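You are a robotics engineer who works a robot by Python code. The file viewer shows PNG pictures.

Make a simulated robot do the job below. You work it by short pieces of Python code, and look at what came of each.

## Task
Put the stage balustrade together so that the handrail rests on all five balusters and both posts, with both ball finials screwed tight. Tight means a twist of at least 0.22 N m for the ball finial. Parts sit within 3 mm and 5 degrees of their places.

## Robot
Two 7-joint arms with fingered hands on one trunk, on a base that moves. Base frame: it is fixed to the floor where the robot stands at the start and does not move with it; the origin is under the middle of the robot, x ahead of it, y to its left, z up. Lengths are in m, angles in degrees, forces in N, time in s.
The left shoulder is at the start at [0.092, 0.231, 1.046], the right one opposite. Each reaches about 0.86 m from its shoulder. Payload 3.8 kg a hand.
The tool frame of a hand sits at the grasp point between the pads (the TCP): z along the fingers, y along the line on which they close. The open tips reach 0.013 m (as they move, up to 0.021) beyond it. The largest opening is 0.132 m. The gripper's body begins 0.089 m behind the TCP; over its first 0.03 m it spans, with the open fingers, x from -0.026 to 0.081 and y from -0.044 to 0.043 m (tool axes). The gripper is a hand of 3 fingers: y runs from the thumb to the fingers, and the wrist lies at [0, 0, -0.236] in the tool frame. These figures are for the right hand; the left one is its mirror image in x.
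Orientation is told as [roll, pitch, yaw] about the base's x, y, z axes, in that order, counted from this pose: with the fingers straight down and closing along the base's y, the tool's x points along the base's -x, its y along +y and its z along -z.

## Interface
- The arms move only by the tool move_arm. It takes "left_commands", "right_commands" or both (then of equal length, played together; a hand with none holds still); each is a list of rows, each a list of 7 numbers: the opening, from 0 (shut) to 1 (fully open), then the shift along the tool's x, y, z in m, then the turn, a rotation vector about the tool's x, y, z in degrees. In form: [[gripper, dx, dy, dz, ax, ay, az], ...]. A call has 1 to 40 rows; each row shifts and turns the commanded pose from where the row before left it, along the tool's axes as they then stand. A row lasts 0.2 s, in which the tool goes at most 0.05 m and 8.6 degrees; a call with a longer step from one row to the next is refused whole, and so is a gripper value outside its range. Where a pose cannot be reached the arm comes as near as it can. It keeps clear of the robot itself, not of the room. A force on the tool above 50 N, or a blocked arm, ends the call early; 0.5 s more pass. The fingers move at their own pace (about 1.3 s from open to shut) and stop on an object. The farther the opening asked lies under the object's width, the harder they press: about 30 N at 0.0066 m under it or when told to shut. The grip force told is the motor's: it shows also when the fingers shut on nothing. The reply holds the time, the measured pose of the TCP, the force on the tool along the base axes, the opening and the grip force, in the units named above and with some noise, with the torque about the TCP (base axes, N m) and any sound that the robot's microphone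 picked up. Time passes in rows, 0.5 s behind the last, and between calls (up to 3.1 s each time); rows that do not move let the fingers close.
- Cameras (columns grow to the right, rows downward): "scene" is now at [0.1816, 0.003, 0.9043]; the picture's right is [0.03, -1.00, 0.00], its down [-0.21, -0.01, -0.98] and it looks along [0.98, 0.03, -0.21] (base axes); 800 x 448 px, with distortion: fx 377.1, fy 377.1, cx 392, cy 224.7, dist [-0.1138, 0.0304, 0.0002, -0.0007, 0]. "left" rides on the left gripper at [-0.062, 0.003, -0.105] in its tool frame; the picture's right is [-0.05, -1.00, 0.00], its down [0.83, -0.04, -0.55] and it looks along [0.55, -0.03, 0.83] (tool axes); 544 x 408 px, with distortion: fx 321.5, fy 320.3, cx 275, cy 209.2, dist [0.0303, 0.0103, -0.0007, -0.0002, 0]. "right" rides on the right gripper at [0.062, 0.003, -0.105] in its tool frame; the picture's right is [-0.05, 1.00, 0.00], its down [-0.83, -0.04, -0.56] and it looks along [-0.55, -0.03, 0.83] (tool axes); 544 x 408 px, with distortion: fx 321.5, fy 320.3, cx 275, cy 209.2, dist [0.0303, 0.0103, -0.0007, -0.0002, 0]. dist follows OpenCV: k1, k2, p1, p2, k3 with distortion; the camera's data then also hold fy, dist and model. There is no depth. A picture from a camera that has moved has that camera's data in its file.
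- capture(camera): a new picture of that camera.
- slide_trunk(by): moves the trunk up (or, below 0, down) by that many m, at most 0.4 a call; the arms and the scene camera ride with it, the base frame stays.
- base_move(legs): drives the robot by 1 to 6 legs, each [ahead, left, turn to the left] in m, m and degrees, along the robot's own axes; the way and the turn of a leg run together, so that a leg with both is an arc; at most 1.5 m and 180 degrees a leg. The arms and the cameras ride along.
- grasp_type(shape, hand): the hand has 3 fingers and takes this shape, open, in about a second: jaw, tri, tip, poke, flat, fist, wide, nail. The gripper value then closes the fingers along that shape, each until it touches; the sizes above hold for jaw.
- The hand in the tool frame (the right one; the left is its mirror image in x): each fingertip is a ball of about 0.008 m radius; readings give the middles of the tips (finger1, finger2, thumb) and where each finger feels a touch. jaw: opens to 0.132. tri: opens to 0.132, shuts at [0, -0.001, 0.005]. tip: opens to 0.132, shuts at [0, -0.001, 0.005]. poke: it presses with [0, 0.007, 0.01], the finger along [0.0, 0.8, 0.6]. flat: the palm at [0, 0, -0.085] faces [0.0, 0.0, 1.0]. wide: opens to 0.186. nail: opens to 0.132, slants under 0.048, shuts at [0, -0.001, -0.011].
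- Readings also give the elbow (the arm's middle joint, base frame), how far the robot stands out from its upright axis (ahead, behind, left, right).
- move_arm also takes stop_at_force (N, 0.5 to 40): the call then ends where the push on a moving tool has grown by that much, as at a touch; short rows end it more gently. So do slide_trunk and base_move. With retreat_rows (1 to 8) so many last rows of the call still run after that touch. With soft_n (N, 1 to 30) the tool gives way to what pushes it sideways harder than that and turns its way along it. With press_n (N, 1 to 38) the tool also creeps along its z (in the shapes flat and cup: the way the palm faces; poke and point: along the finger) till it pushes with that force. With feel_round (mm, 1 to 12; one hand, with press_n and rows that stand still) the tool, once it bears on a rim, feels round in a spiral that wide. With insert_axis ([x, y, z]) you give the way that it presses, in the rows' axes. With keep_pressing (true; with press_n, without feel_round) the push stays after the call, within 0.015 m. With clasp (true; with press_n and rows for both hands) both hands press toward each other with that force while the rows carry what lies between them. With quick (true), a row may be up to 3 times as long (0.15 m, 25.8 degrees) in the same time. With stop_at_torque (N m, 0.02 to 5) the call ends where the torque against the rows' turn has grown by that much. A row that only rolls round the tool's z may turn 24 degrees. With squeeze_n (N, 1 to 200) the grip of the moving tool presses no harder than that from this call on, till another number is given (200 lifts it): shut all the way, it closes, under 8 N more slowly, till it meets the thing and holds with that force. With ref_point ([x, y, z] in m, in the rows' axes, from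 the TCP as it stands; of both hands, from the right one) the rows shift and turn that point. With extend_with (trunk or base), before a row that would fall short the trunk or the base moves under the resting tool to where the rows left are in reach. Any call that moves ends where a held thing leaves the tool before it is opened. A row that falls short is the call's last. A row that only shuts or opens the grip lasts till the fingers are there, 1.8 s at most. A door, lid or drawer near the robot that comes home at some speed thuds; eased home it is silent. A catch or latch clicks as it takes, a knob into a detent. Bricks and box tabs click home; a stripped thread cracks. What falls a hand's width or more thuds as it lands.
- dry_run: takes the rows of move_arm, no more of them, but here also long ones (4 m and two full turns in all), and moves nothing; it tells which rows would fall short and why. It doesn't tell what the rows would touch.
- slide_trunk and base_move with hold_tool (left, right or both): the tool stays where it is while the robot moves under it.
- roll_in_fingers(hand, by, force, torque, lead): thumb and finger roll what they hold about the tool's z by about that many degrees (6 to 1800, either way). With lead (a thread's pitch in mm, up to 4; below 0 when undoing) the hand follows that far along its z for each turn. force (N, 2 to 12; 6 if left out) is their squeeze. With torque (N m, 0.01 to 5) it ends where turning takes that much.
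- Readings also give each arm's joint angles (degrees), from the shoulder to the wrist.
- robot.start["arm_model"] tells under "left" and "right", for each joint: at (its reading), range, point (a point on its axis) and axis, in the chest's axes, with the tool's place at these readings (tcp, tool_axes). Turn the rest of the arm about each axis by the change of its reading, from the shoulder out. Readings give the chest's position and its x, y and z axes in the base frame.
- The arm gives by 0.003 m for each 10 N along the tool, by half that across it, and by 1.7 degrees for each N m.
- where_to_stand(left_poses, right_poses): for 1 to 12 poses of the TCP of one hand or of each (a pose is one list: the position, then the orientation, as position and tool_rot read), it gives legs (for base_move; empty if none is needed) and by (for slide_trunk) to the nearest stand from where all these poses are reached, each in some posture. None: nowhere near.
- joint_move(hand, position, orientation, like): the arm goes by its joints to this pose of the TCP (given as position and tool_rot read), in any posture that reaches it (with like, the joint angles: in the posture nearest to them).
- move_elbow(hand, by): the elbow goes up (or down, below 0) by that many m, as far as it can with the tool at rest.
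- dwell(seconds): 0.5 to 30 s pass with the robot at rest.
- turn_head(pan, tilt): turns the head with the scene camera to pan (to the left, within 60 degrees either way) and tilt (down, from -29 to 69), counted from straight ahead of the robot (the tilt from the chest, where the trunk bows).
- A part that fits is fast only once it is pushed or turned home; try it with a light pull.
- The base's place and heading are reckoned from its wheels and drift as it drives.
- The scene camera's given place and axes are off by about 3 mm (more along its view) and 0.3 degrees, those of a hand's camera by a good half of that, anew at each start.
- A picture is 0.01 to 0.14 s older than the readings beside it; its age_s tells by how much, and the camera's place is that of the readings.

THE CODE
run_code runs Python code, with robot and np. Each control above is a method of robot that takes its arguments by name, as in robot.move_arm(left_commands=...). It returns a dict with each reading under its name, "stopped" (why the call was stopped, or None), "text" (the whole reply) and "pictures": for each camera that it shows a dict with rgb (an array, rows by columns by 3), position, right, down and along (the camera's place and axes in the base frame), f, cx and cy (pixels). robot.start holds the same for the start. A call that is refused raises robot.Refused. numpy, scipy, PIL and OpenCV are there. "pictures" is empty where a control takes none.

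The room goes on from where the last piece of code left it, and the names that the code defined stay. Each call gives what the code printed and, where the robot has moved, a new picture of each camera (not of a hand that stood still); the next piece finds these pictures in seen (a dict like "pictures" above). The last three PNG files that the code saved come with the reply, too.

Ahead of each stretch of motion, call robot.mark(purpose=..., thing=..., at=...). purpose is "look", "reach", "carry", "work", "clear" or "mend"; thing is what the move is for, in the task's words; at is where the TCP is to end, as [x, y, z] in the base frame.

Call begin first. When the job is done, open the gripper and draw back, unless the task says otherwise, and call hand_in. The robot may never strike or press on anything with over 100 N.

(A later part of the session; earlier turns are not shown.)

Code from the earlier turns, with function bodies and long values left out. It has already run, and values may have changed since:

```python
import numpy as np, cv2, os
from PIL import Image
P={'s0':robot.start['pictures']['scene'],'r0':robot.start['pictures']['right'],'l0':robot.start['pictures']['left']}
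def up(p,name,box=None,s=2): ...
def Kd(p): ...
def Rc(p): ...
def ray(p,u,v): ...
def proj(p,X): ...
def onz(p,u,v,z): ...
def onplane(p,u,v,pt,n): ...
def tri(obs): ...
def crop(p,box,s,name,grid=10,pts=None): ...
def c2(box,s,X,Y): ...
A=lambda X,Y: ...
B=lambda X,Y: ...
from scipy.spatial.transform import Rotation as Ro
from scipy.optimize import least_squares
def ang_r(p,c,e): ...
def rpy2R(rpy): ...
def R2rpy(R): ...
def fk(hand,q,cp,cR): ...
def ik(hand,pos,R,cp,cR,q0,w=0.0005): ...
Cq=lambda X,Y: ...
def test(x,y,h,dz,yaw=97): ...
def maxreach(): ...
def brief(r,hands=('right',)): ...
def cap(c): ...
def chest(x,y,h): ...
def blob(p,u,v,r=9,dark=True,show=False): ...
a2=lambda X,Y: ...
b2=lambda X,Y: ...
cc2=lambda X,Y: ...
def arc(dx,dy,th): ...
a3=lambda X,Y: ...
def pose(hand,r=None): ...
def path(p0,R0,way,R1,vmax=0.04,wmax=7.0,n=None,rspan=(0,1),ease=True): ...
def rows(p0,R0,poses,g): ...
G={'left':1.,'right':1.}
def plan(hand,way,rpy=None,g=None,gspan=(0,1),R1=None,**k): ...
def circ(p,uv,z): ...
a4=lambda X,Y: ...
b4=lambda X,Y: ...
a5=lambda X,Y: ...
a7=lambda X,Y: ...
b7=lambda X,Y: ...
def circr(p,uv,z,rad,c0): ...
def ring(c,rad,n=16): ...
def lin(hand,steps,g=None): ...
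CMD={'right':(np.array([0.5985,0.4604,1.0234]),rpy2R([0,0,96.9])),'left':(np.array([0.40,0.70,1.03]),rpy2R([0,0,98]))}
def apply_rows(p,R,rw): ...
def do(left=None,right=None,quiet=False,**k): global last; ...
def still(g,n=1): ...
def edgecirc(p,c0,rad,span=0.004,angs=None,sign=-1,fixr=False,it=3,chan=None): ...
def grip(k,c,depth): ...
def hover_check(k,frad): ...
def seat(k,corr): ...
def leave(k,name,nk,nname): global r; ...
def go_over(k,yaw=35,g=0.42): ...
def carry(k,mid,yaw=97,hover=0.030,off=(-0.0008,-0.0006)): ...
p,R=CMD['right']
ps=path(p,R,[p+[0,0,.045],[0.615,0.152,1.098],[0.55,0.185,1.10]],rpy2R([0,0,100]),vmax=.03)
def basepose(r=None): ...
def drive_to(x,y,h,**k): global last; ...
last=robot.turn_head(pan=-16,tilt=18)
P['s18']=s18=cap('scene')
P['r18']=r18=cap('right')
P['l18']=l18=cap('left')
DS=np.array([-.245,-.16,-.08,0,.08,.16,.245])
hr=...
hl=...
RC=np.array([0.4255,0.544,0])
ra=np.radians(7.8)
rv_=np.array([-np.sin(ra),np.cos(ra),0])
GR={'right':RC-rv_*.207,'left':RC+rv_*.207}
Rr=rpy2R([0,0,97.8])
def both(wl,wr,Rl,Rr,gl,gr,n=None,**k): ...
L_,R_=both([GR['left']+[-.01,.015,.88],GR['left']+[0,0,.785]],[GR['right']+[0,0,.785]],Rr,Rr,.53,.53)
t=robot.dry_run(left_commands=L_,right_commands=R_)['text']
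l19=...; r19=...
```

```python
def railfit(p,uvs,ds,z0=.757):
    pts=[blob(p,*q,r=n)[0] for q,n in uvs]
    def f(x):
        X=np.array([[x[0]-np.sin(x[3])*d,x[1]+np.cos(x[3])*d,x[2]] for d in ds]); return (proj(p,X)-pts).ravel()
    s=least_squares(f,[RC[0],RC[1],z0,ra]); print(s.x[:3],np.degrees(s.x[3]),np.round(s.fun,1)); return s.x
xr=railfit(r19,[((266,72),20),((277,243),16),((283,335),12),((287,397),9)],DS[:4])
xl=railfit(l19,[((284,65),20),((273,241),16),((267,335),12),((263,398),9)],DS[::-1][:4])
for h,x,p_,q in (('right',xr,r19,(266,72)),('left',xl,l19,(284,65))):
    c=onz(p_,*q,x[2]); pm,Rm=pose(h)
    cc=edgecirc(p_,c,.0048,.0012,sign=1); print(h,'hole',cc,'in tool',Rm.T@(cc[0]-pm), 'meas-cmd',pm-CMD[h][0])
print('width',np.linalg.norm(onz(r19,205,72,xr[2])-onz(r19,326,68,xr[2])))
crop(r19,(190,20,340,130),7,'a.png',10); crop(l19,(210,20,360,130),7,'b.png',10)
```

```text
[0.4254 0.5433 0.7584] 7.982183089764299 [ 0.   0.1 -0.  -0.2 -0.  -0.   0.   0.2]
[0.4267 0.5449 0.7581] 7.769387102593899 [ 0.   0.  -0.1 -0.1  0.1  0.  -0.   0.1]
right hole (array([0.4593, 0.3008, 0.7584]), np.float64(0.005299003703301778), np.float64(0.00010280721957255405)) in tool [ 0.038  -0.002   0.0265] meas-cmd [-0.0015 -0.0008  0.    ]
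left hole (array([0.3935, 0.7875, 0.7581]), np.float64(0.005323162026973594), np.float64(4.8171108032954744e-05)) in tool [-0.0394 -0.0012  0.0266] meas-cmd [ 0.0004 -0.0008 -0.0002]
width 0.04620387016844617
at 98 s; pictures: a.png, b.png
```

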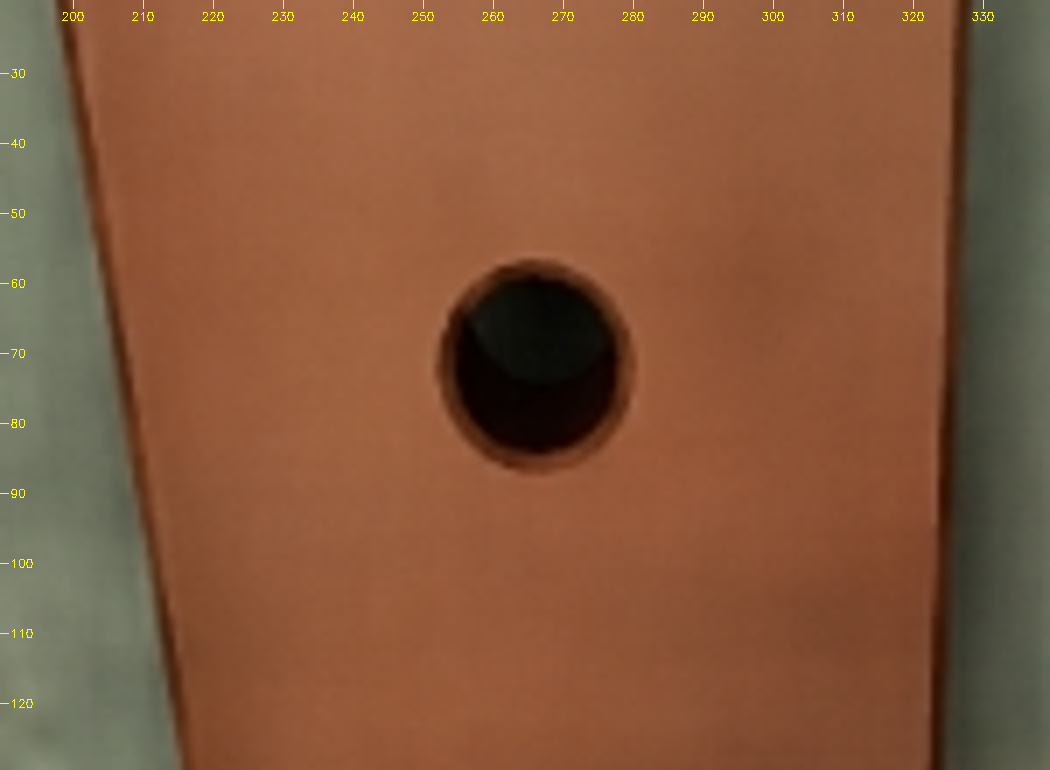

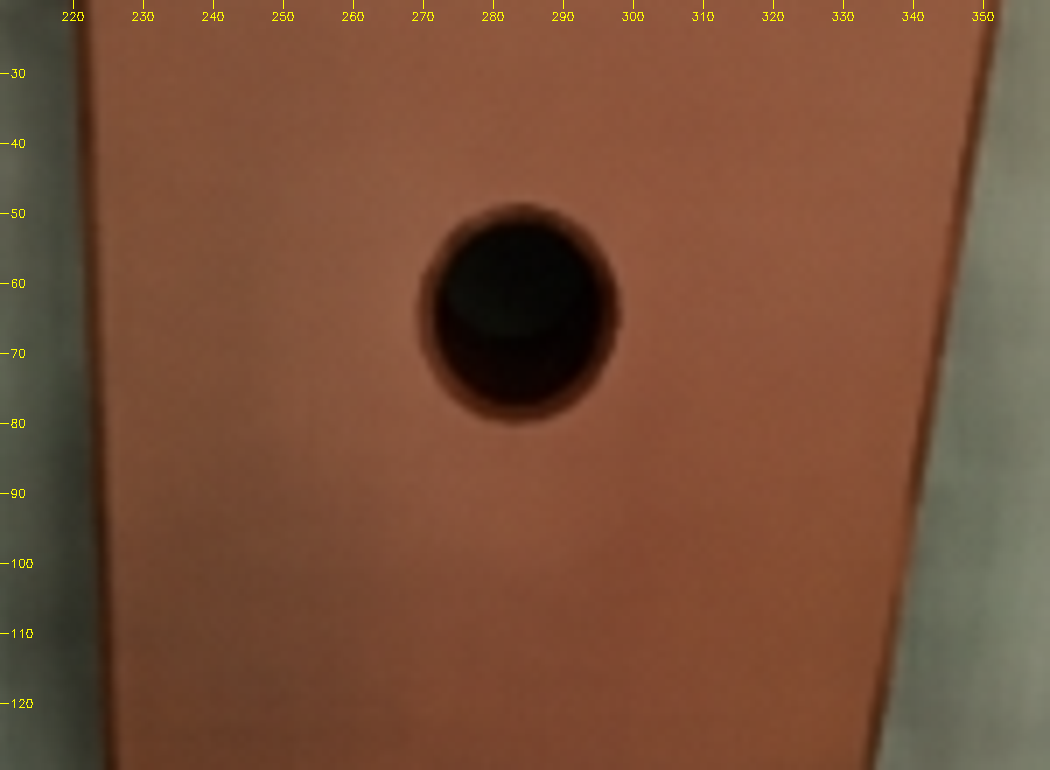

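```python
L_,R_=both([np.r_[CMD['left'][0][:2]+[.0008,0],.7562]],[np.r_[CMD['right'][0][:2]+[.0012,0],.7562]],CMD['left'][1],CMD['right'][1],.53,.53,n=4)
r=do(left=L_+still(0.,3),right=R_+still(0.,3),squeeze_n=30); print(r['left_fingertips'],r['right_fingertips'])
r20=cap('right'); l20=cap('left')
```

```text
t=100.6 stopped=None base=[0.0961, 0.3874, 7.5] trunk=[-0.476, 0.005]
 left: p=[0.3984, 0.7482, 0.7564] rot=[0.1, 0.1, 97.9] F=[-0.1, 0.1, -0.2] M=[-0.03, -0.03, 0.01] open=0.0412 grip=29.8 q=[88.8, 73.3, -121.6, 115.9, -106.7, 42.2, 66.3] elbow=[0.273, 0.8985, 1.2174]
 right: p=[0.4564, 0.3377, 0.7555] rot=[0.2, -0.1, 97.9] F=[-0.7, 1.6, -0.1] M=[-0.06, -0.02, -0.01] open=0.0407 grip=29.4 q=[73.1, 43.0, -88.6, 110.9, 66.4, -72.1, -93.2] elbow=[0.4513, 0.0564, 1.0933]
 left_mean force: [0.2, -0.06, 0.1]
 left_touch: [[-0.0121, 0.0236, 0.0055], [0.0125, 0.0229, 0.0047], [-0.0003, -0.022, 0.0041]]
 right_mean force: [0.09, 0.54, -0.24]
 right_touch: [[0.0116, 0.0239, 0.005], [-0.0117, 0.0241, 0.0052], [-0.0001, -0.0213, 0.0039]]
 left joints allow a turn about the tool's z of: [240.0, -110.0]
 right joints allow a turn about the tool's z of: [300.0, -90.0]
[[-0.012, 0.0284, 0.0046], [0.0124, 0.0279, 0.0051], [0.0006, -0.0278, 0.0029]] [[0.0118, 0.0294, 0.0048], [-0.0123, 0.0286, 0.0048], [-0.0002, -0.0272, 0.0045]]
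at 101 s; pictures: scene, right, left
```

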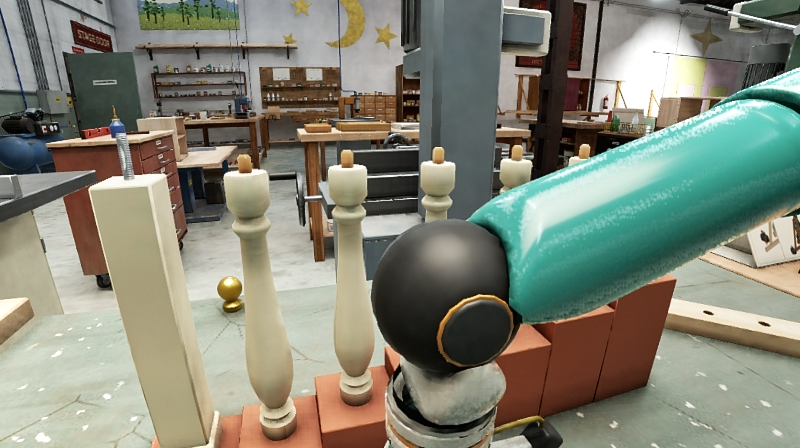

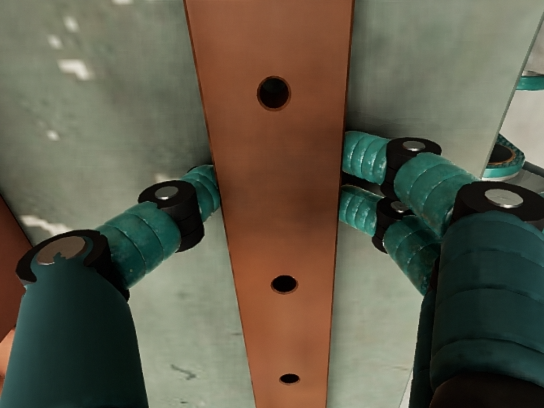

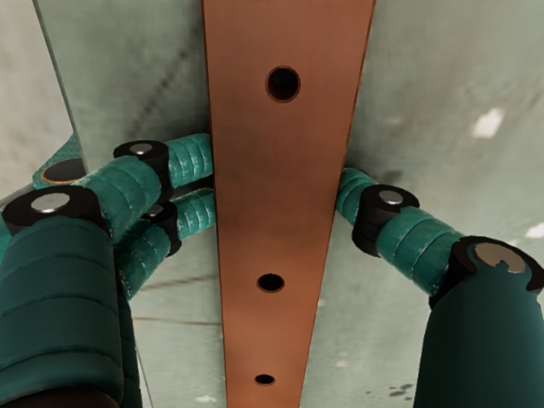

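```python
def rigid(c0,way,dyaw,g=0.,**k):
    ps=path(np.array(c0,float),np.eye(3),way,Ro.from_euler('z',dyaw,degrees=True).as_matrix(),**k); o=[]
    for h in ('left','right'):
        p,R=CMD[h]; o.append(rows(p,R,[(c+Q@(p-c0),Q@R) for c,Q in ps],g))
    return o
PC=np.array([0.6185,0.2987,0]); pa=np.radians(7.0); pv=np.array([-np.sin(pa),np.cos(pa),0]); pn_=np.array([np.cos(pa),np.sin(pa),0])
c0=np.array([0.426,0.544,0.740])
robot.mark(purpose="carry",thing="handrail",at=list(PC-pv*.207+[0,0,1.046]))
L_,R_=rigid(c0,[c0+[0,0,.03],c0+[.004,-.012,.085],[0.47,0.45,.94],[0.535,0.335,1.055],PC-pn_*.047+[0,0,1.075]],-0.85,vmax=.035)
t=robot.dry_run(left_commands=L_,right_commands=R_)['text']; print(len(L_),t)
if t.startswith('every'):
    r=do(left=L_,right=R_); r21=cap('right'); l21=cap('left'); s21=cap('scene')
```

```text
16 every row is in reach
left fingertips at the last pose, as now bent (base frame): [[0.516, 0.507, 1.087], [0.52, 0.483, 1.087], [0.574, 0.502, 1.089]]
right fingertips at the last pose, as now bent (base frame): [[0.571, 0.072, 1.086], [0.568, 0.096, 1.086], [0.625, 0.091, 1.087]]
t=104.3 stopped=None base=[0.096, 0.3874, 7.5] trunk=[-0.476, 0.005]
 left: p=[0.545, 0.4972, 1.0934] rot=[0.1, 0.2, 96.8] F=[0.1, -2.6, -1.6] M=[-0.01, 0.02, 0.1] open=0.0408 grip=30.4 q=[125.3, 45.4, -97.9, 89.6, -58.5, 80.1, 62.6] elbow=[0.3584, 0.7268, 1.3664]
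 right: p=[0.5986, 0.0859, 1.0931] rot=[0.0, -0.2, 97.2] F=[-1.3, 3.1, -1.7] M=[0.0, -0.02, -0.07] open=0.0409 grip=30.6 q=[93.0, 83.4, -66.9, 94.3, 104.4, -99.4, -146.3] elbow=[0.3596, -0.0874, 1.2763]
 left_touch: [[-0.0123, 0.0238, 0.0044], [0.0105, 0.0232, 0.0052], [0.0, -0.0235, 0.0044]]
 right_touch: [[0.012, 0.0245, 0.0045], [-0.0117, 0.0239, 0.0041], [0.0, -0.0219, 0.0031]]
 left joints allow a turn about the tool's z of: [240.0, -140.0]
 right joints allow a turn about the tool's z of: [320.0, -20.0]
at 104 s; pictures: scene, right, left
```

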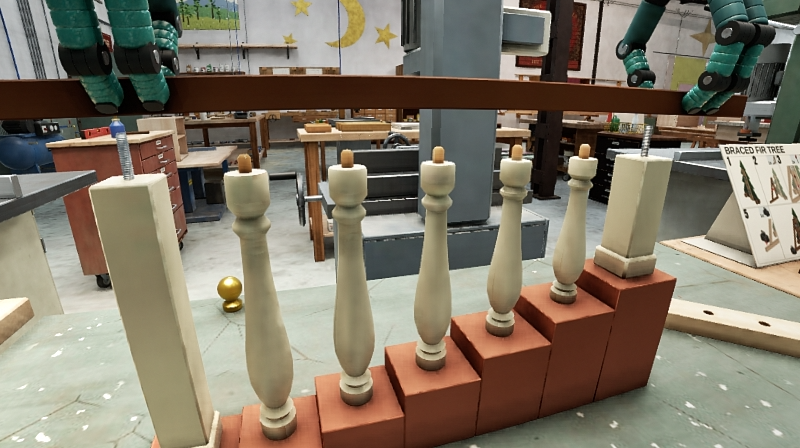

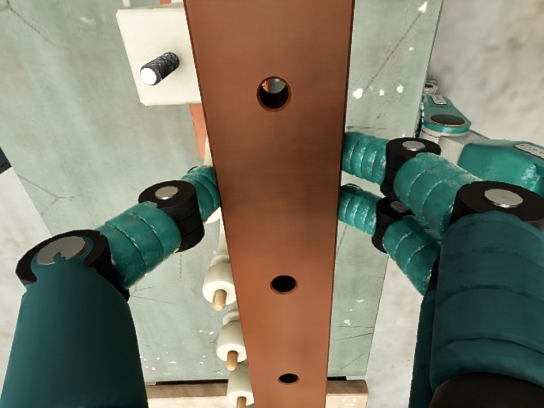

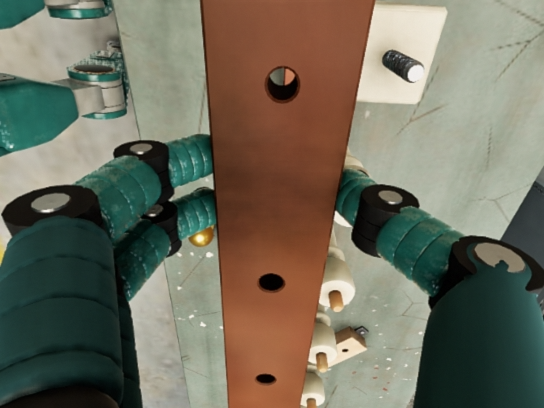

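```python
crop(r21,(105,0,305,125),8,'a.png',10); crop(l21,(255,0,455,125),8,'b.png',10)
for h,p_,uv,ds in (('right',r21,[((273,93),22),((284,284),17),((288,378),13)],DS[:3]),('left',l21,[((282,84),22),((271,283),17),((266,378),13)],DS[::-1][:3])):
    pm,Rm=pose(h); z=pm[2]+.0022
    c=onz(p_,*uv[0][0],z); cc=edgecirc(p_,c,.0053,.0008,sign=1); print(h,cc,Rm.T@(cc[0]-pm),pm-CMD[h][0])
```

```text
right (array([0.6014, 0.0491, 1.0953]), np.float64(0.004897624376972827), np.float64(0.00014079399463781014)) [ 0.0369  0.0018 -0.0023] [ 0.001  -0.0016  0.0019]
left (array([0.5402, 0.5362, 1.0956]), np.float64(0.0053495418454881545), np.float64(4.7338365955772264e-05)) [-0.0393  0.0002 -0.0023] [-0.0021 -0.0012  0.0022]
at 104 s; pictures: a.png, b.png
```

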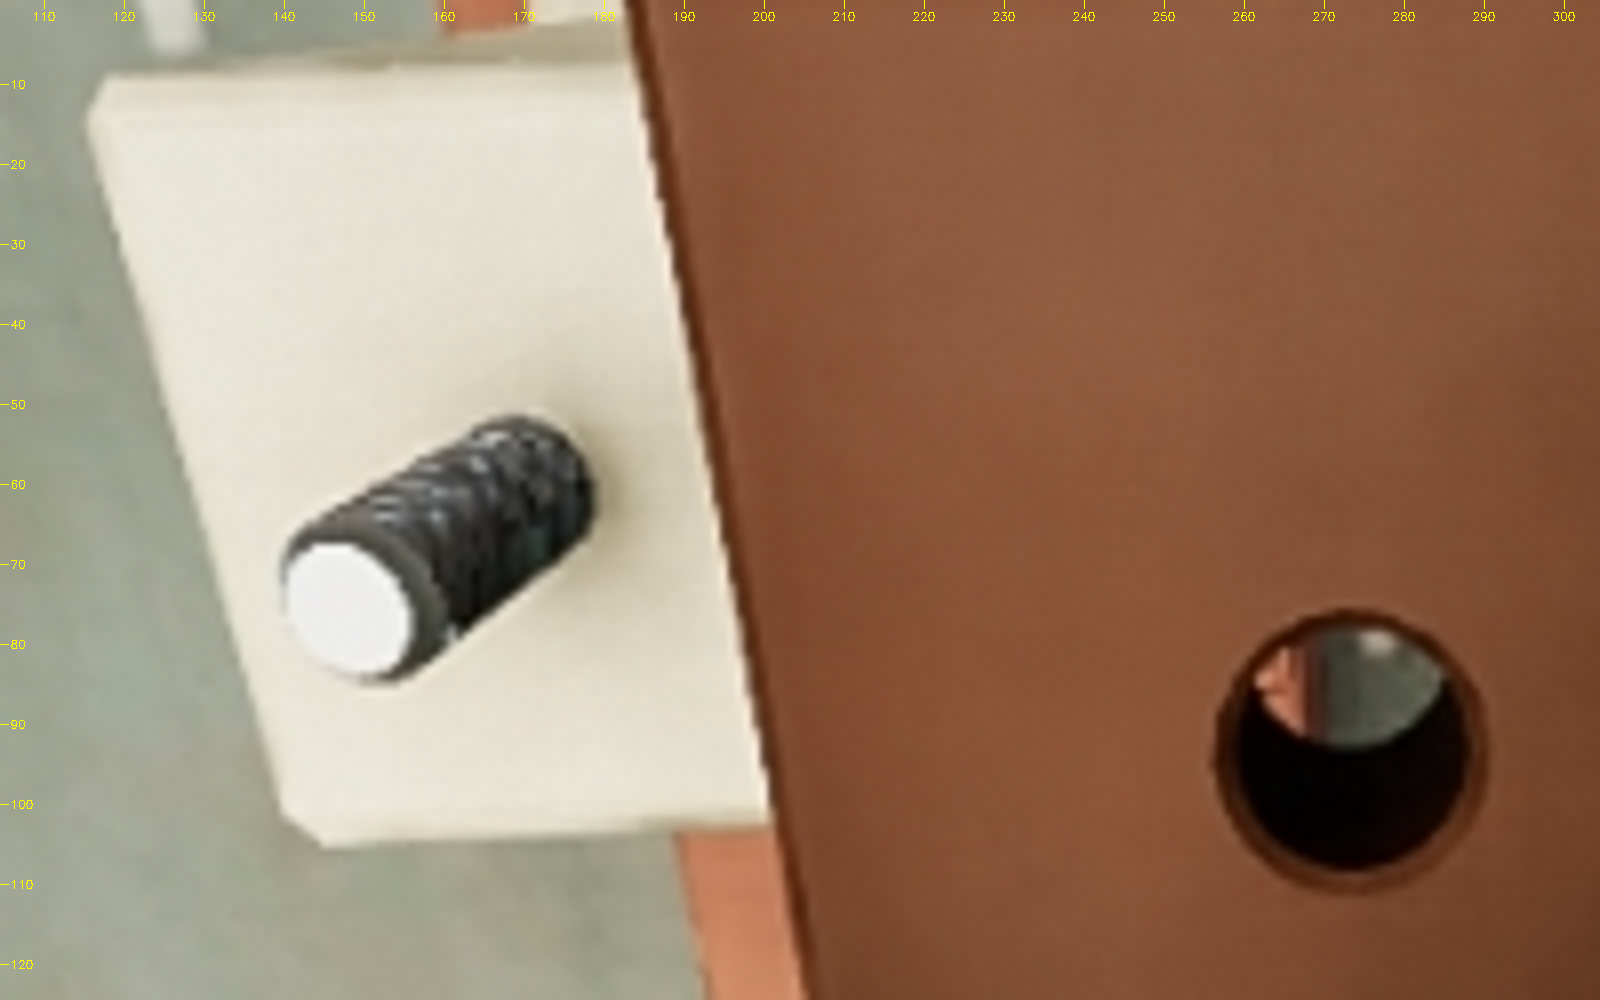

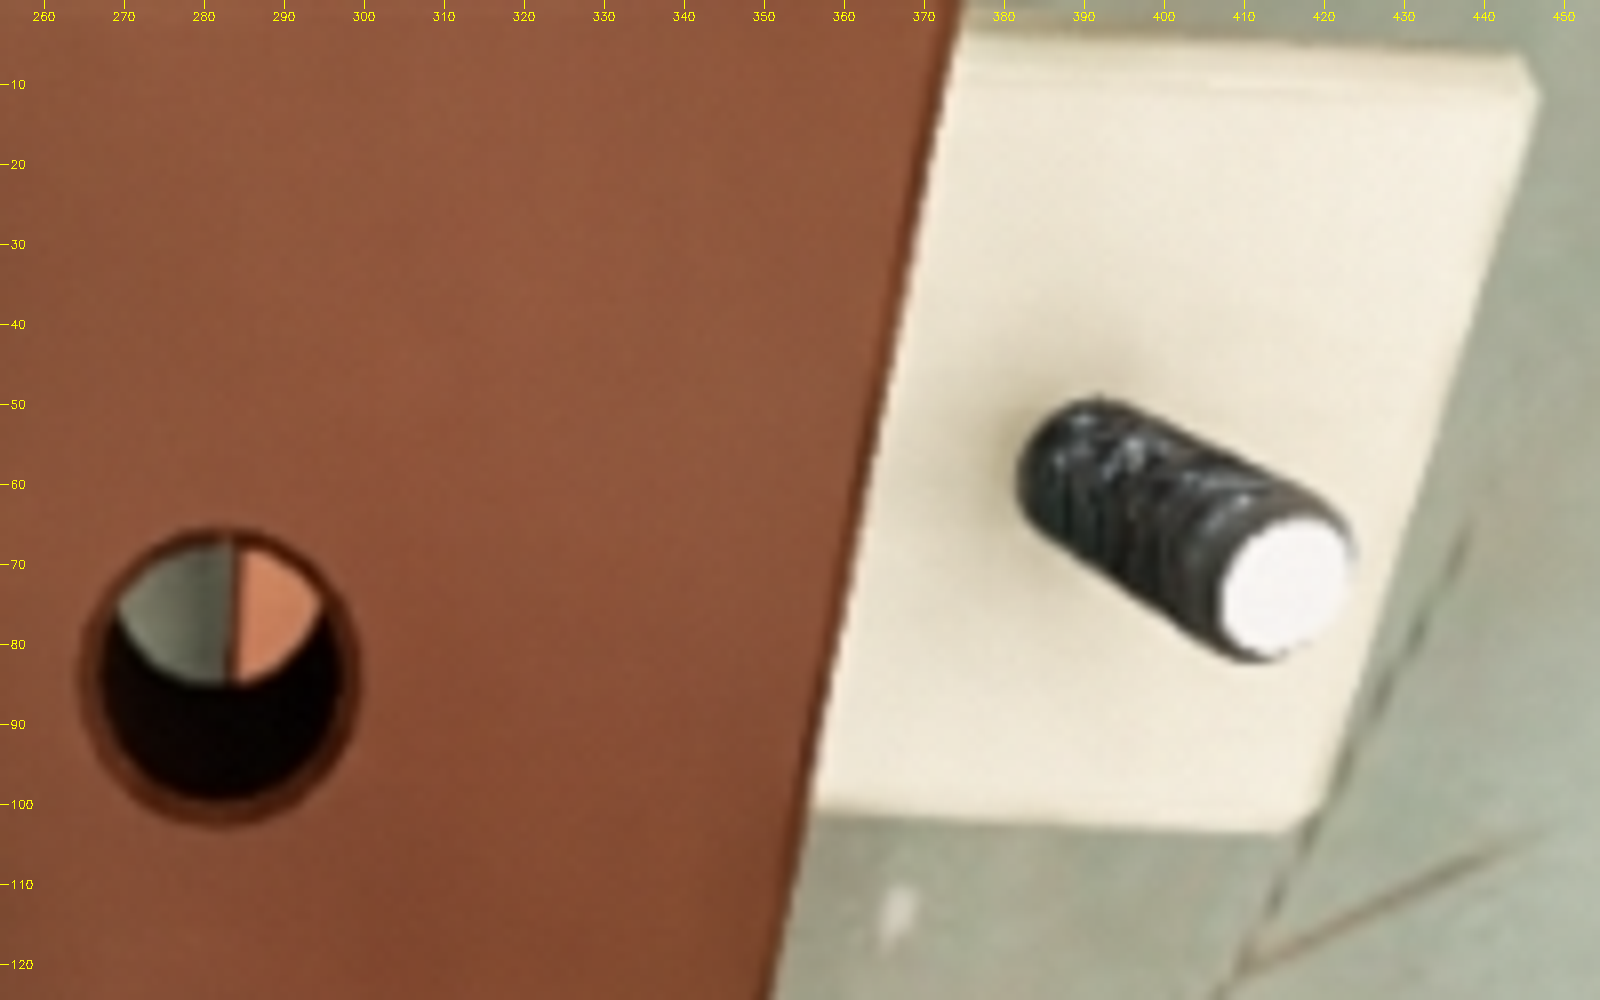

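```python
fa=lambda X,Y:c2((105,0),8,X,Y); fb=lambda X,Y:c2((255,0),8,X,Y)
ZS=1.0645; OFF={}; ST={}; HT={}
for h,p_,f,hp,sp,sb in (('right',r21,fa,[(1213,751),(1489,751),(1351,609),(1351,893)],(350,610),(522,487)),('left',l21,fb,[(78,678),(362,678),(220,527),(220,829)],(1286,586),(1092,470))):
    pm,Rm=pose(h); hc,rad=circ(p_,[f(*q) for q in hp],pm[2]+.0022); st=onz(p_,*f(*sp),ZS)
    st2=edgecirc(p_,st,.003,.0007)
    OFF[h]=st-hc; ST[h]=st; HT[h]=Rm.T@(hc-pm); print(h,'hole',hc,rad,'stud',st,st2[:2],'base',onz(p_,*f(*sb),1.0298),'off',OFF[h],'along',OFF[h]@pv,'across',OFF[h]@pn_)
print(np.linalg.norm(ST['left']-ST['right']))
print(tri([(r21,*fa(350,610)),(s18,*c2((400,115),5,1243,47))]),tri([(l21,*fb(1286,586)),(s18,*c2((80,115),5,205,88))]))
```

```text
right hole [0.6012 0.0494 1.0953] 0.005270297472200224 stud [0.6492 0.0544 1.0645] (array([0.6493, 0.0544, 1.0645]), np.float64(0.002918776478682712)) base [0.6502 0.0546 1.0298] off [ 0.048   0.0049 -0.0308] along -0.0009424413581398525 across 0.04828038135492856
left hole [0.5401 0.5361 1.0956] 0.00538422389854671 stud [0.5917 0.5422 1.0645] (array([0.5916, 0.5421, 1.0645]), np.float64(0.0029579366938425468)) base [0.5927 0.5421 1.0298] off [ 0.0515  0.006  -0.0311] along -0.0002990421382853503 across 0.05186475979315235
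0.49119089854206444
(array([0.6498, 0.055 , 1.0645]), [array([-1.4,  1.5]), array([0.7, 0.3])]) (array([0.5913, 0.5427, 1.0644]), [array([-0.3, -1.6]), array([ 0.8, -0.3])])
at 104 s; pictures: none, as the robot has not moved
```

```python
def shift2(dl,dr,n=4,g=None,**k):
    o=[]
    for h,d in (('left',dl),('right',dr)):
        p,R=CMD[h]; o.append(rows(p,R,path(p,R,[p+np.array(d)],R,n=n,**k),G[h] if g is None else g))
    return o
L_,R_=shift2(pn_*.0516-pv*.0006+[0,0,-.0075],pn_*.0481-pv*.0006+[0,0,-.0072],n=6)
r=do(left=L_,right=R_); r22=cap('right'); l22=cap('left'); s22=cap('scene')
def look_holes(rr,ll):
    ims=[]
    for h,p_,box in (('right',rr,(248,68,298,118)),('left',ll,(257,59,307,109))):
        pm,Rm=pose(h); hc=pm+Rm@HT[h]; print(h,'hole-stud by kinematics',(hc-ST[h]),'meas-cmd',pm-CMD[h][0])
        ims.append(crop(p_,box,16,None,10,pts=np.r_[proj(p_,ring(hc,.0053,12)),proj(p_,ring(np.r_[hc[:2],ZS],.003,24))]))
    Image.fromarray(np.hstack(ims)).save('a.png')
look_holes(r22,l22)
Image.fromarray(np.hstack([crop(s22,(70,90,190,200),7,None),crop(s22,(590,90,710,200),7,None)])).save('b.png')
```

```text
t=105.7 stopped=None base=[0.096, 0.3874, 7.5] trunk=[-0.476, 0.005]
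 left: p=[0.5968, 0.5045, 1.0856] rot=[0.0, 0.0, 96.6] F=[-0.5, -2.4, -1.5] M=[0.02, 0.03, -0.04] open=0.0408 grip=30.1 q=[121.6, 39.9, -98.0, 75.3, -59.4, 82.8, 54.1] elbow=[0.3747, 0.7061, 1.3437]
 right: p=[0.6457, 0.0933, 1.0832] rot=[0.0, -0.2, 97.1] F=[-0.7, 2.2, -2.2] M=[0.03, 0.0, -0.12] open=0.0409 grip=30.0 q=[94.5, 75.6, -69.8, 81.8, 101.4, -99.0, -151.4] elbow=[0.3909, -0.0558, 1.2669]
 left_touch: [[-0.0127, 0.023, 0.0052], [0.0121, 0.0231, 0.0044], [0.0001, -0.0225, 0.0036]]
 right_touch: [[0.012, 0.0236, 0.0049], [-0.011, 0.0238, 0.0057], [-0.0002, -0.0215, 0.0038]]
 left joints allow a turn about the tool's z of: [230.0, -140.0]
 right joints allow a turn about the tool's z of: [320.0, -20.0]
right hole-stud by kinematics [-0.001   0.0024  0.0209] meas-cmd [ 0.0003  0.0006 -0.0008]
left hole-stud by kinematics [0.0004 0.0013 0.0234] meas-cmd [-0.0016  0.0004  0.0019]
at 106 s; pictures: scene, right, left, a.png, b.png
```

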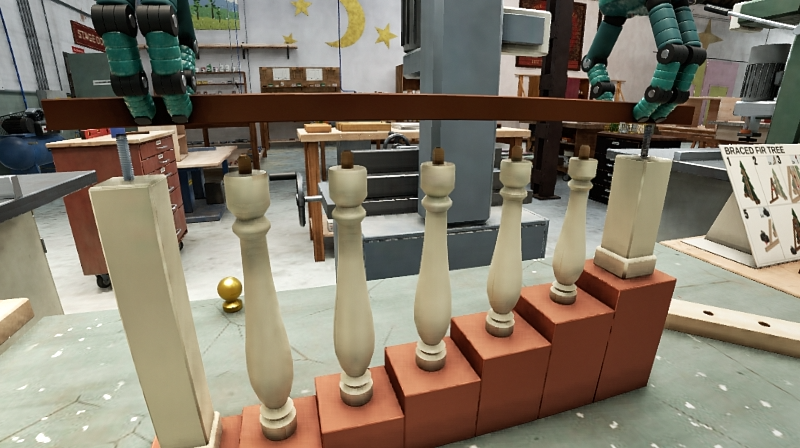

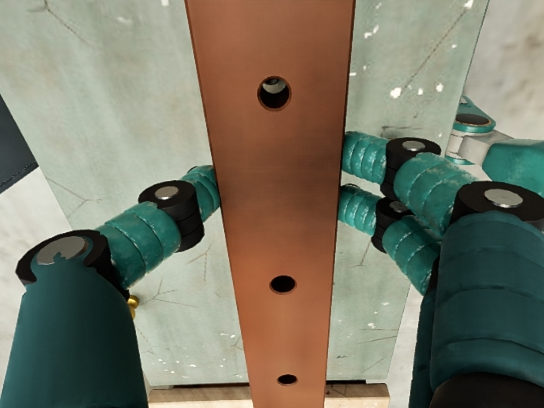

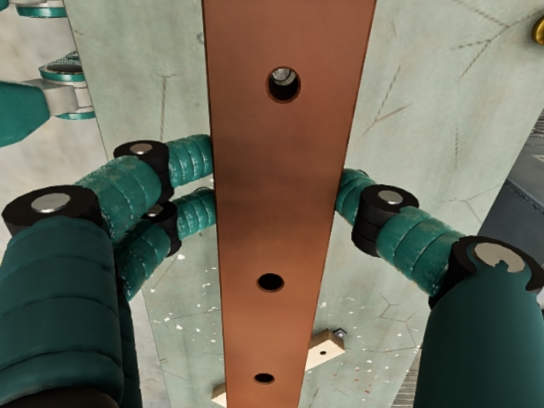

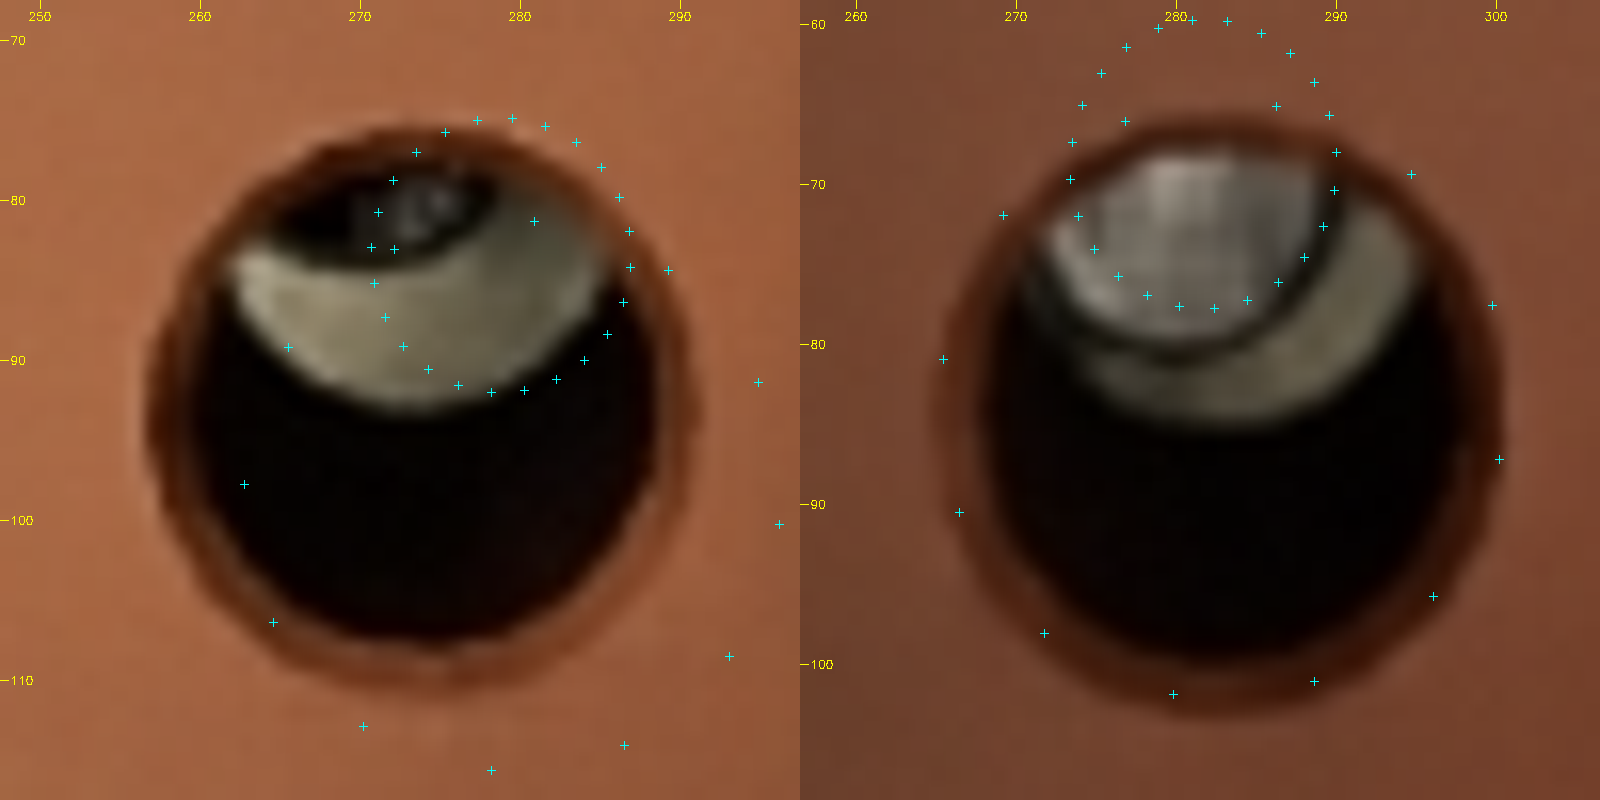

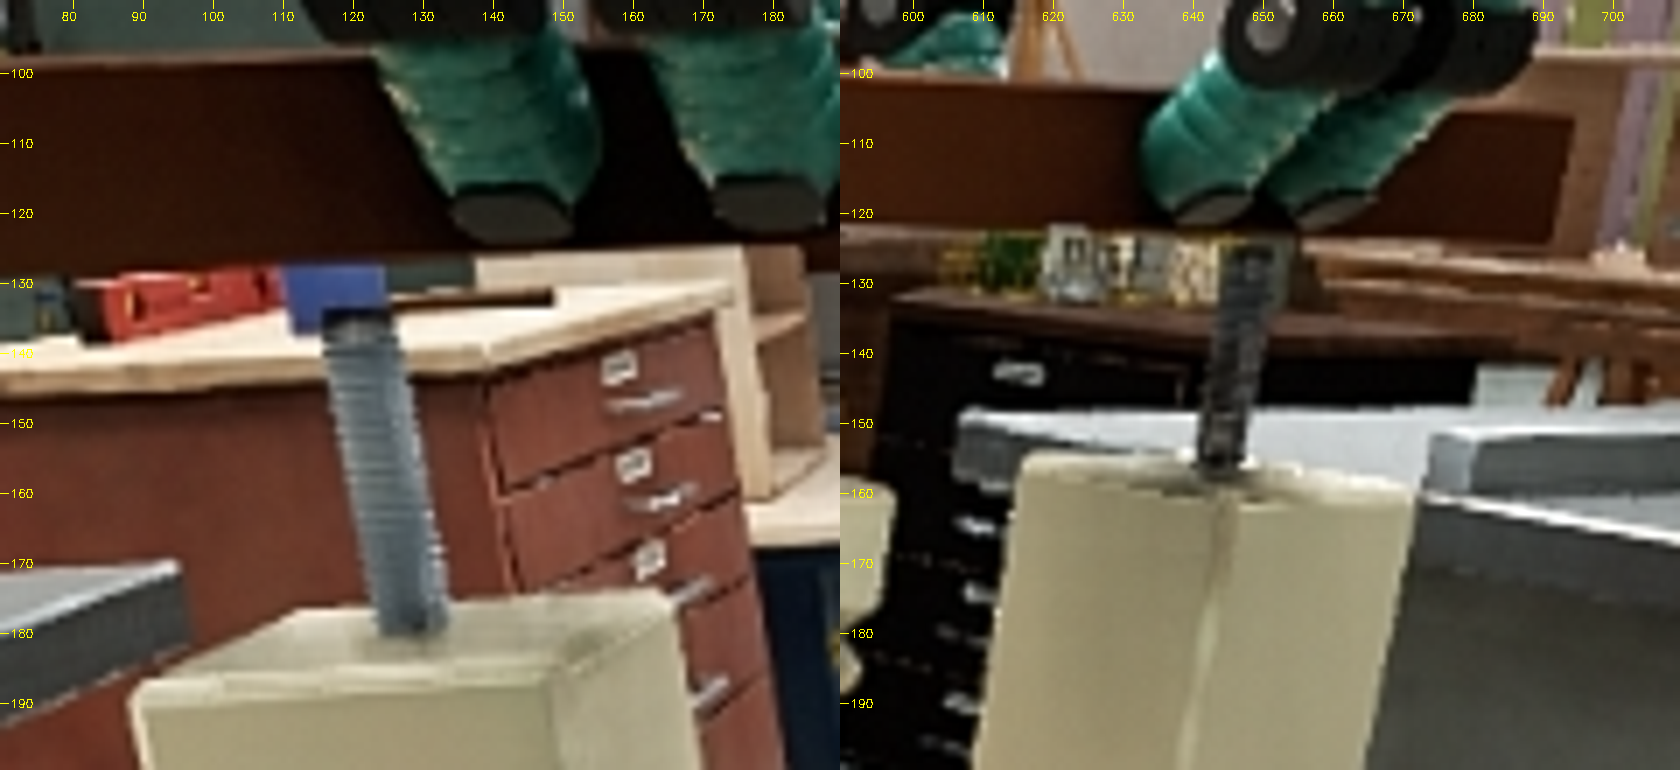

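```python
rc=robot.capture(camera='right'); print([k for k in rc]); 
for h in ('left','right'):
    if h+'_position' in rc: print(h,rc[h+'_position'],last[h+'_position'])
print(r22['position'],rc['pictures']['right']['position'])
fa=lambda X,Y:c2((248,68),16,X,Y); fb=lambda X,Y:c2((257,59),16,X-800,Y)
for h,p_,f,hp,sp,bp in (('right',r22,fa,[(143,412),(702,412),(420,126),(422,700)],[(265,245),(310,262),(370,270),(430,258),(475,230),(497,195)],[(235,270),(300,365),(420,412),(540,365),(598,275)]),
                     ('left',l22,fb,[(930,415),(1505,415),(1218,112),(1218,718)],[(1100,350),(1180,366),(1280,330),(1335,260),(1350,205)],[(1075,360),(1140,412),(1230,428),(1330,395),(1410,280)])):
    zt=p_['position'][2]-(r21 if h=='right' else l21)['position'][2]+(1.0953 if h=='right' else 1.0956)
    hc,rad=circ(p_,[f(*q) for q in hp],zt); hb=circ(p_,[f(*q) for q in bp],zt-.0172)
    sc=circr(p_,[f(*q) for q in sp],ZS-.001,.0039,hc+[0,-.002 if h=='right' else .002,0])
    d=sc[0]-hc; print(h,'top',hc,rad,'bottom',hb,'stud',sc,'earlier',ST[h],'along',d@pv,'across',d@pn_)
```

```text
['stopped', 'text', 'taken', 'pictures']
[0.6517 0.0293 1.1897] [0.6517 0.0293 1.1897]
right top [0.6501 0.0548 1.0877] 0.005325249109308259 bottom (array([0.6503, 0.0547, 1.0705]), np.float64(0.004182371204702504)) stud (array([0.6517, 0.0537, 1.0635]), np.float64(7.928727133896165e-05)) earlier [0.6492 0.0544 1.0645] along -0.0012701921022524225 across 0.0014425566499860596
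left top [0.592  0.5431 1.0875] 0.005424934490121716 bottom (array([0.5924, 0.5435, 1.0703]), np.float64(0.004254779307613271)) stud (array([0.5917, 0.5428, 1.0635]), np.float64(4.786383445311033e-05)) earlier [0.5917 0.5422 1.0645] along -0.000239036805992542 across -0.0004275731976599663
at 106 s; pictures: none, as the robot has not moved
```

```python
def steps2(sl,sr,g=None):
    o=[]
    for h,st in (('left',sl),('right',sr)):
        R=CMD[h][1]; o.append([[G[h] if g is None else g]+[float(x) for x in R.T@np.array(s,float)]+[0,0,0] for s in st])
    return o
dn=np.array([0,0,-1.])
L_,R_=steps2([-pn_*.0006-pv*.0009+dn*.001,dn*.002]+[dn*.003]*4,[pn_*.0013-pv*.0009+dn*.001,dn*.002]+[dn*.003]*4)
r=do(left=L_,right=R_,stop_at_force=8); r23=cap('right'); l23=cap('left'); s23=cap('scene')
Image.fromarray(np.hstack([crop(r23,(248,68,298,118),12,None),crop(l23,(257,59,307,109),12,None)])).save('a.png')
crop(s23,(30,90,710,210),2,'b.png',20)
```

```text
t=107.3 stopped=None base=[0.0961, 0.3874, 7.5] trunk=[-0.476, 0.005]
 left: p=[0.598, 0.5039, 1.0693] rot=[0.0, 0.0, 96.7] F=[0.2, -0.3, -2.1] M=[0.05, 0.02, -0.02] open=0.0411 grip=29.9 q=[120.5, 39.7, -98.4, 76.4, -60.4, 81.1, 54.9] elbow=[0.3798, 0.7052, 1.3353]
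 right: p=[0.6493, 0.0914, 1.0693] rot=[0.0, -0.1, 97.1] F=[0.9, 1.2, -1.7] M=[0.0, 0.0, -0.04] open=0.0409 grip=30.2 q=[92.9, 75.4, -69.9, 82.3, 100.7, -97.5, -151.4] elbow=[0.3911, -0.0556, 1.259]
 left_touch: [[-0.0122, 0.0228, 0.0045], [0.0122, 0.0233, 0.0048], [-0.0004, -0.0232, 0.0039]]
 right_touch: [[0.0121, 0.0238, 0.0057], [-0.0111, 0.0246, 0.0051], [0.0003, -0.0222, 0.0044]]
 left joints allow a turn about the tool's z of: [230.0, -140.0]
 right joints allow a turn about the tool's z of: [320.0, -20.0]
at 107 s; pictures: scene, right, left, a.png, b.png
```

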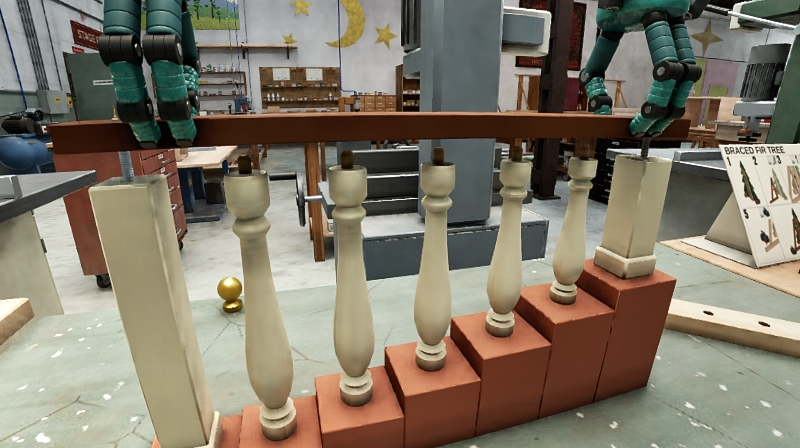

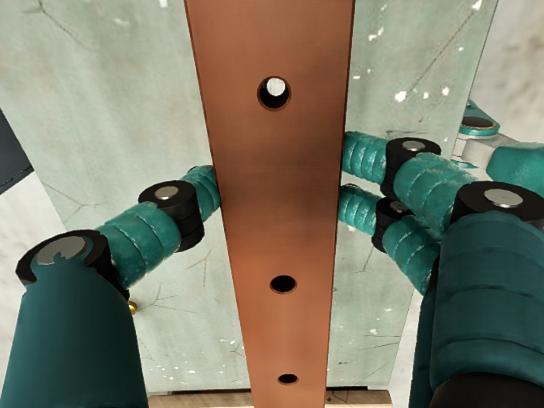

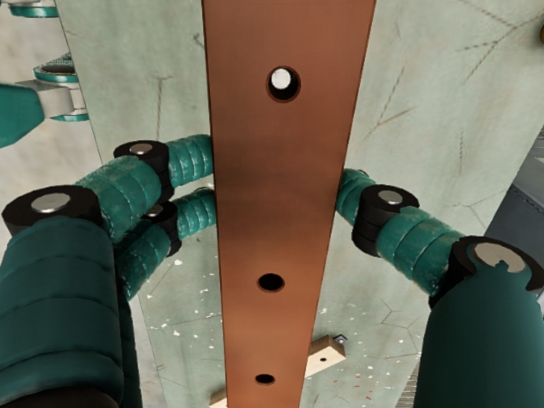

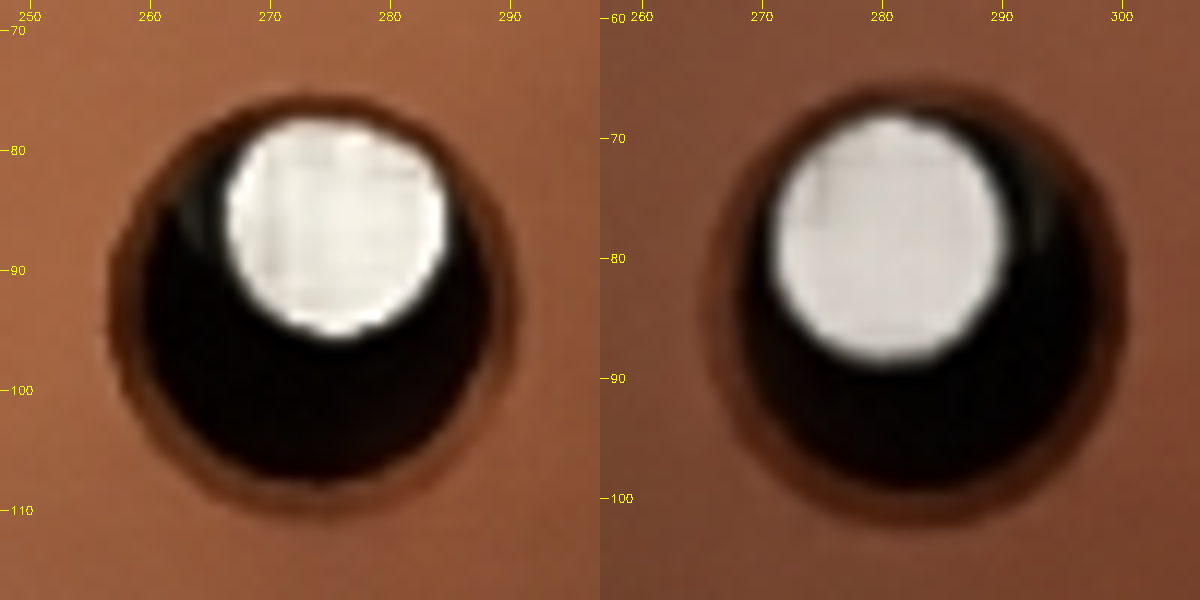

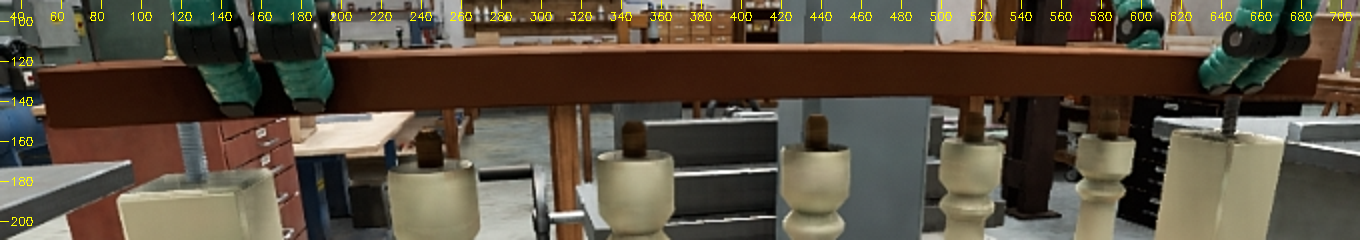

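```python
st=[dn*.004]*5+[dn*.003]*4
L_,R_=steps2(st,st)
r=do(left=L_,right=R_,stop_at_force=10); r24=cap('right'); l24=cap('left'); s24=cap('scene')
crop(s24,(50,120,380,220),5,'a.png',10); crop(s24,(380,110,710,210),5,'b.png',10)
```

```text
t=109.7 stopped=stopped in row 9 (right hand): the force on the tool changed by as much as was asked; the commanded pose now lies on the row's line, as far along as the tool got base=[0.096, 0.3874, 7.5] trunk=[-0.477, 0.004]
 left: p=[0.5968, 0.5026, 1.0453] rot=[0.0, 0.0, 96.7] F=[0.1, 0.5, 2.2] M=[-0.01, 0.06, -0.02] open=0.0411 grip=29.6 q=[118.5, 39.4, -99.0, 77.8, -61.8, 78.7, 55.8] elbow=[0.3862, 0.7102, 1.326]
 right: p=[0.6487, 0.0924, 1.0456] rot=[0.2, -0.1, 97.2] F=[-2.0, -0.2, 0.3] M=[-0.02, 0.12, -0.05] open=0.041 grip=30.0 q=[90.3, 75.2, -69.9, 83.3, 99.7, -95.1, -151.2] elbow=[0.3941, -0.058, 1.2493]
 left_touch: [[-0.0123, 0.0229, 0.0056], [0.0114, 0.0231, 0.0056], [-0.0003, -0.0228, 0.0031]]
 right_touch: [[0.0127, 0.0239, 0.0047], [-0.0116, 0.0239, 0.0049], [-0.0006, -0.0218, 0.0034]]
 left joints allow a turn about the tool's z of: [230.0, -140.0]
 right joints allow a turn about the tool's z of: [320.0, -20.0]
 stopped in row 9 (right hand): the force on the tool changed by as much as was asked; the commanded pose now lies on the row's line, as far along as the tool got
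at 110 s; pictures: scene, right, left, a.png, b.png
```

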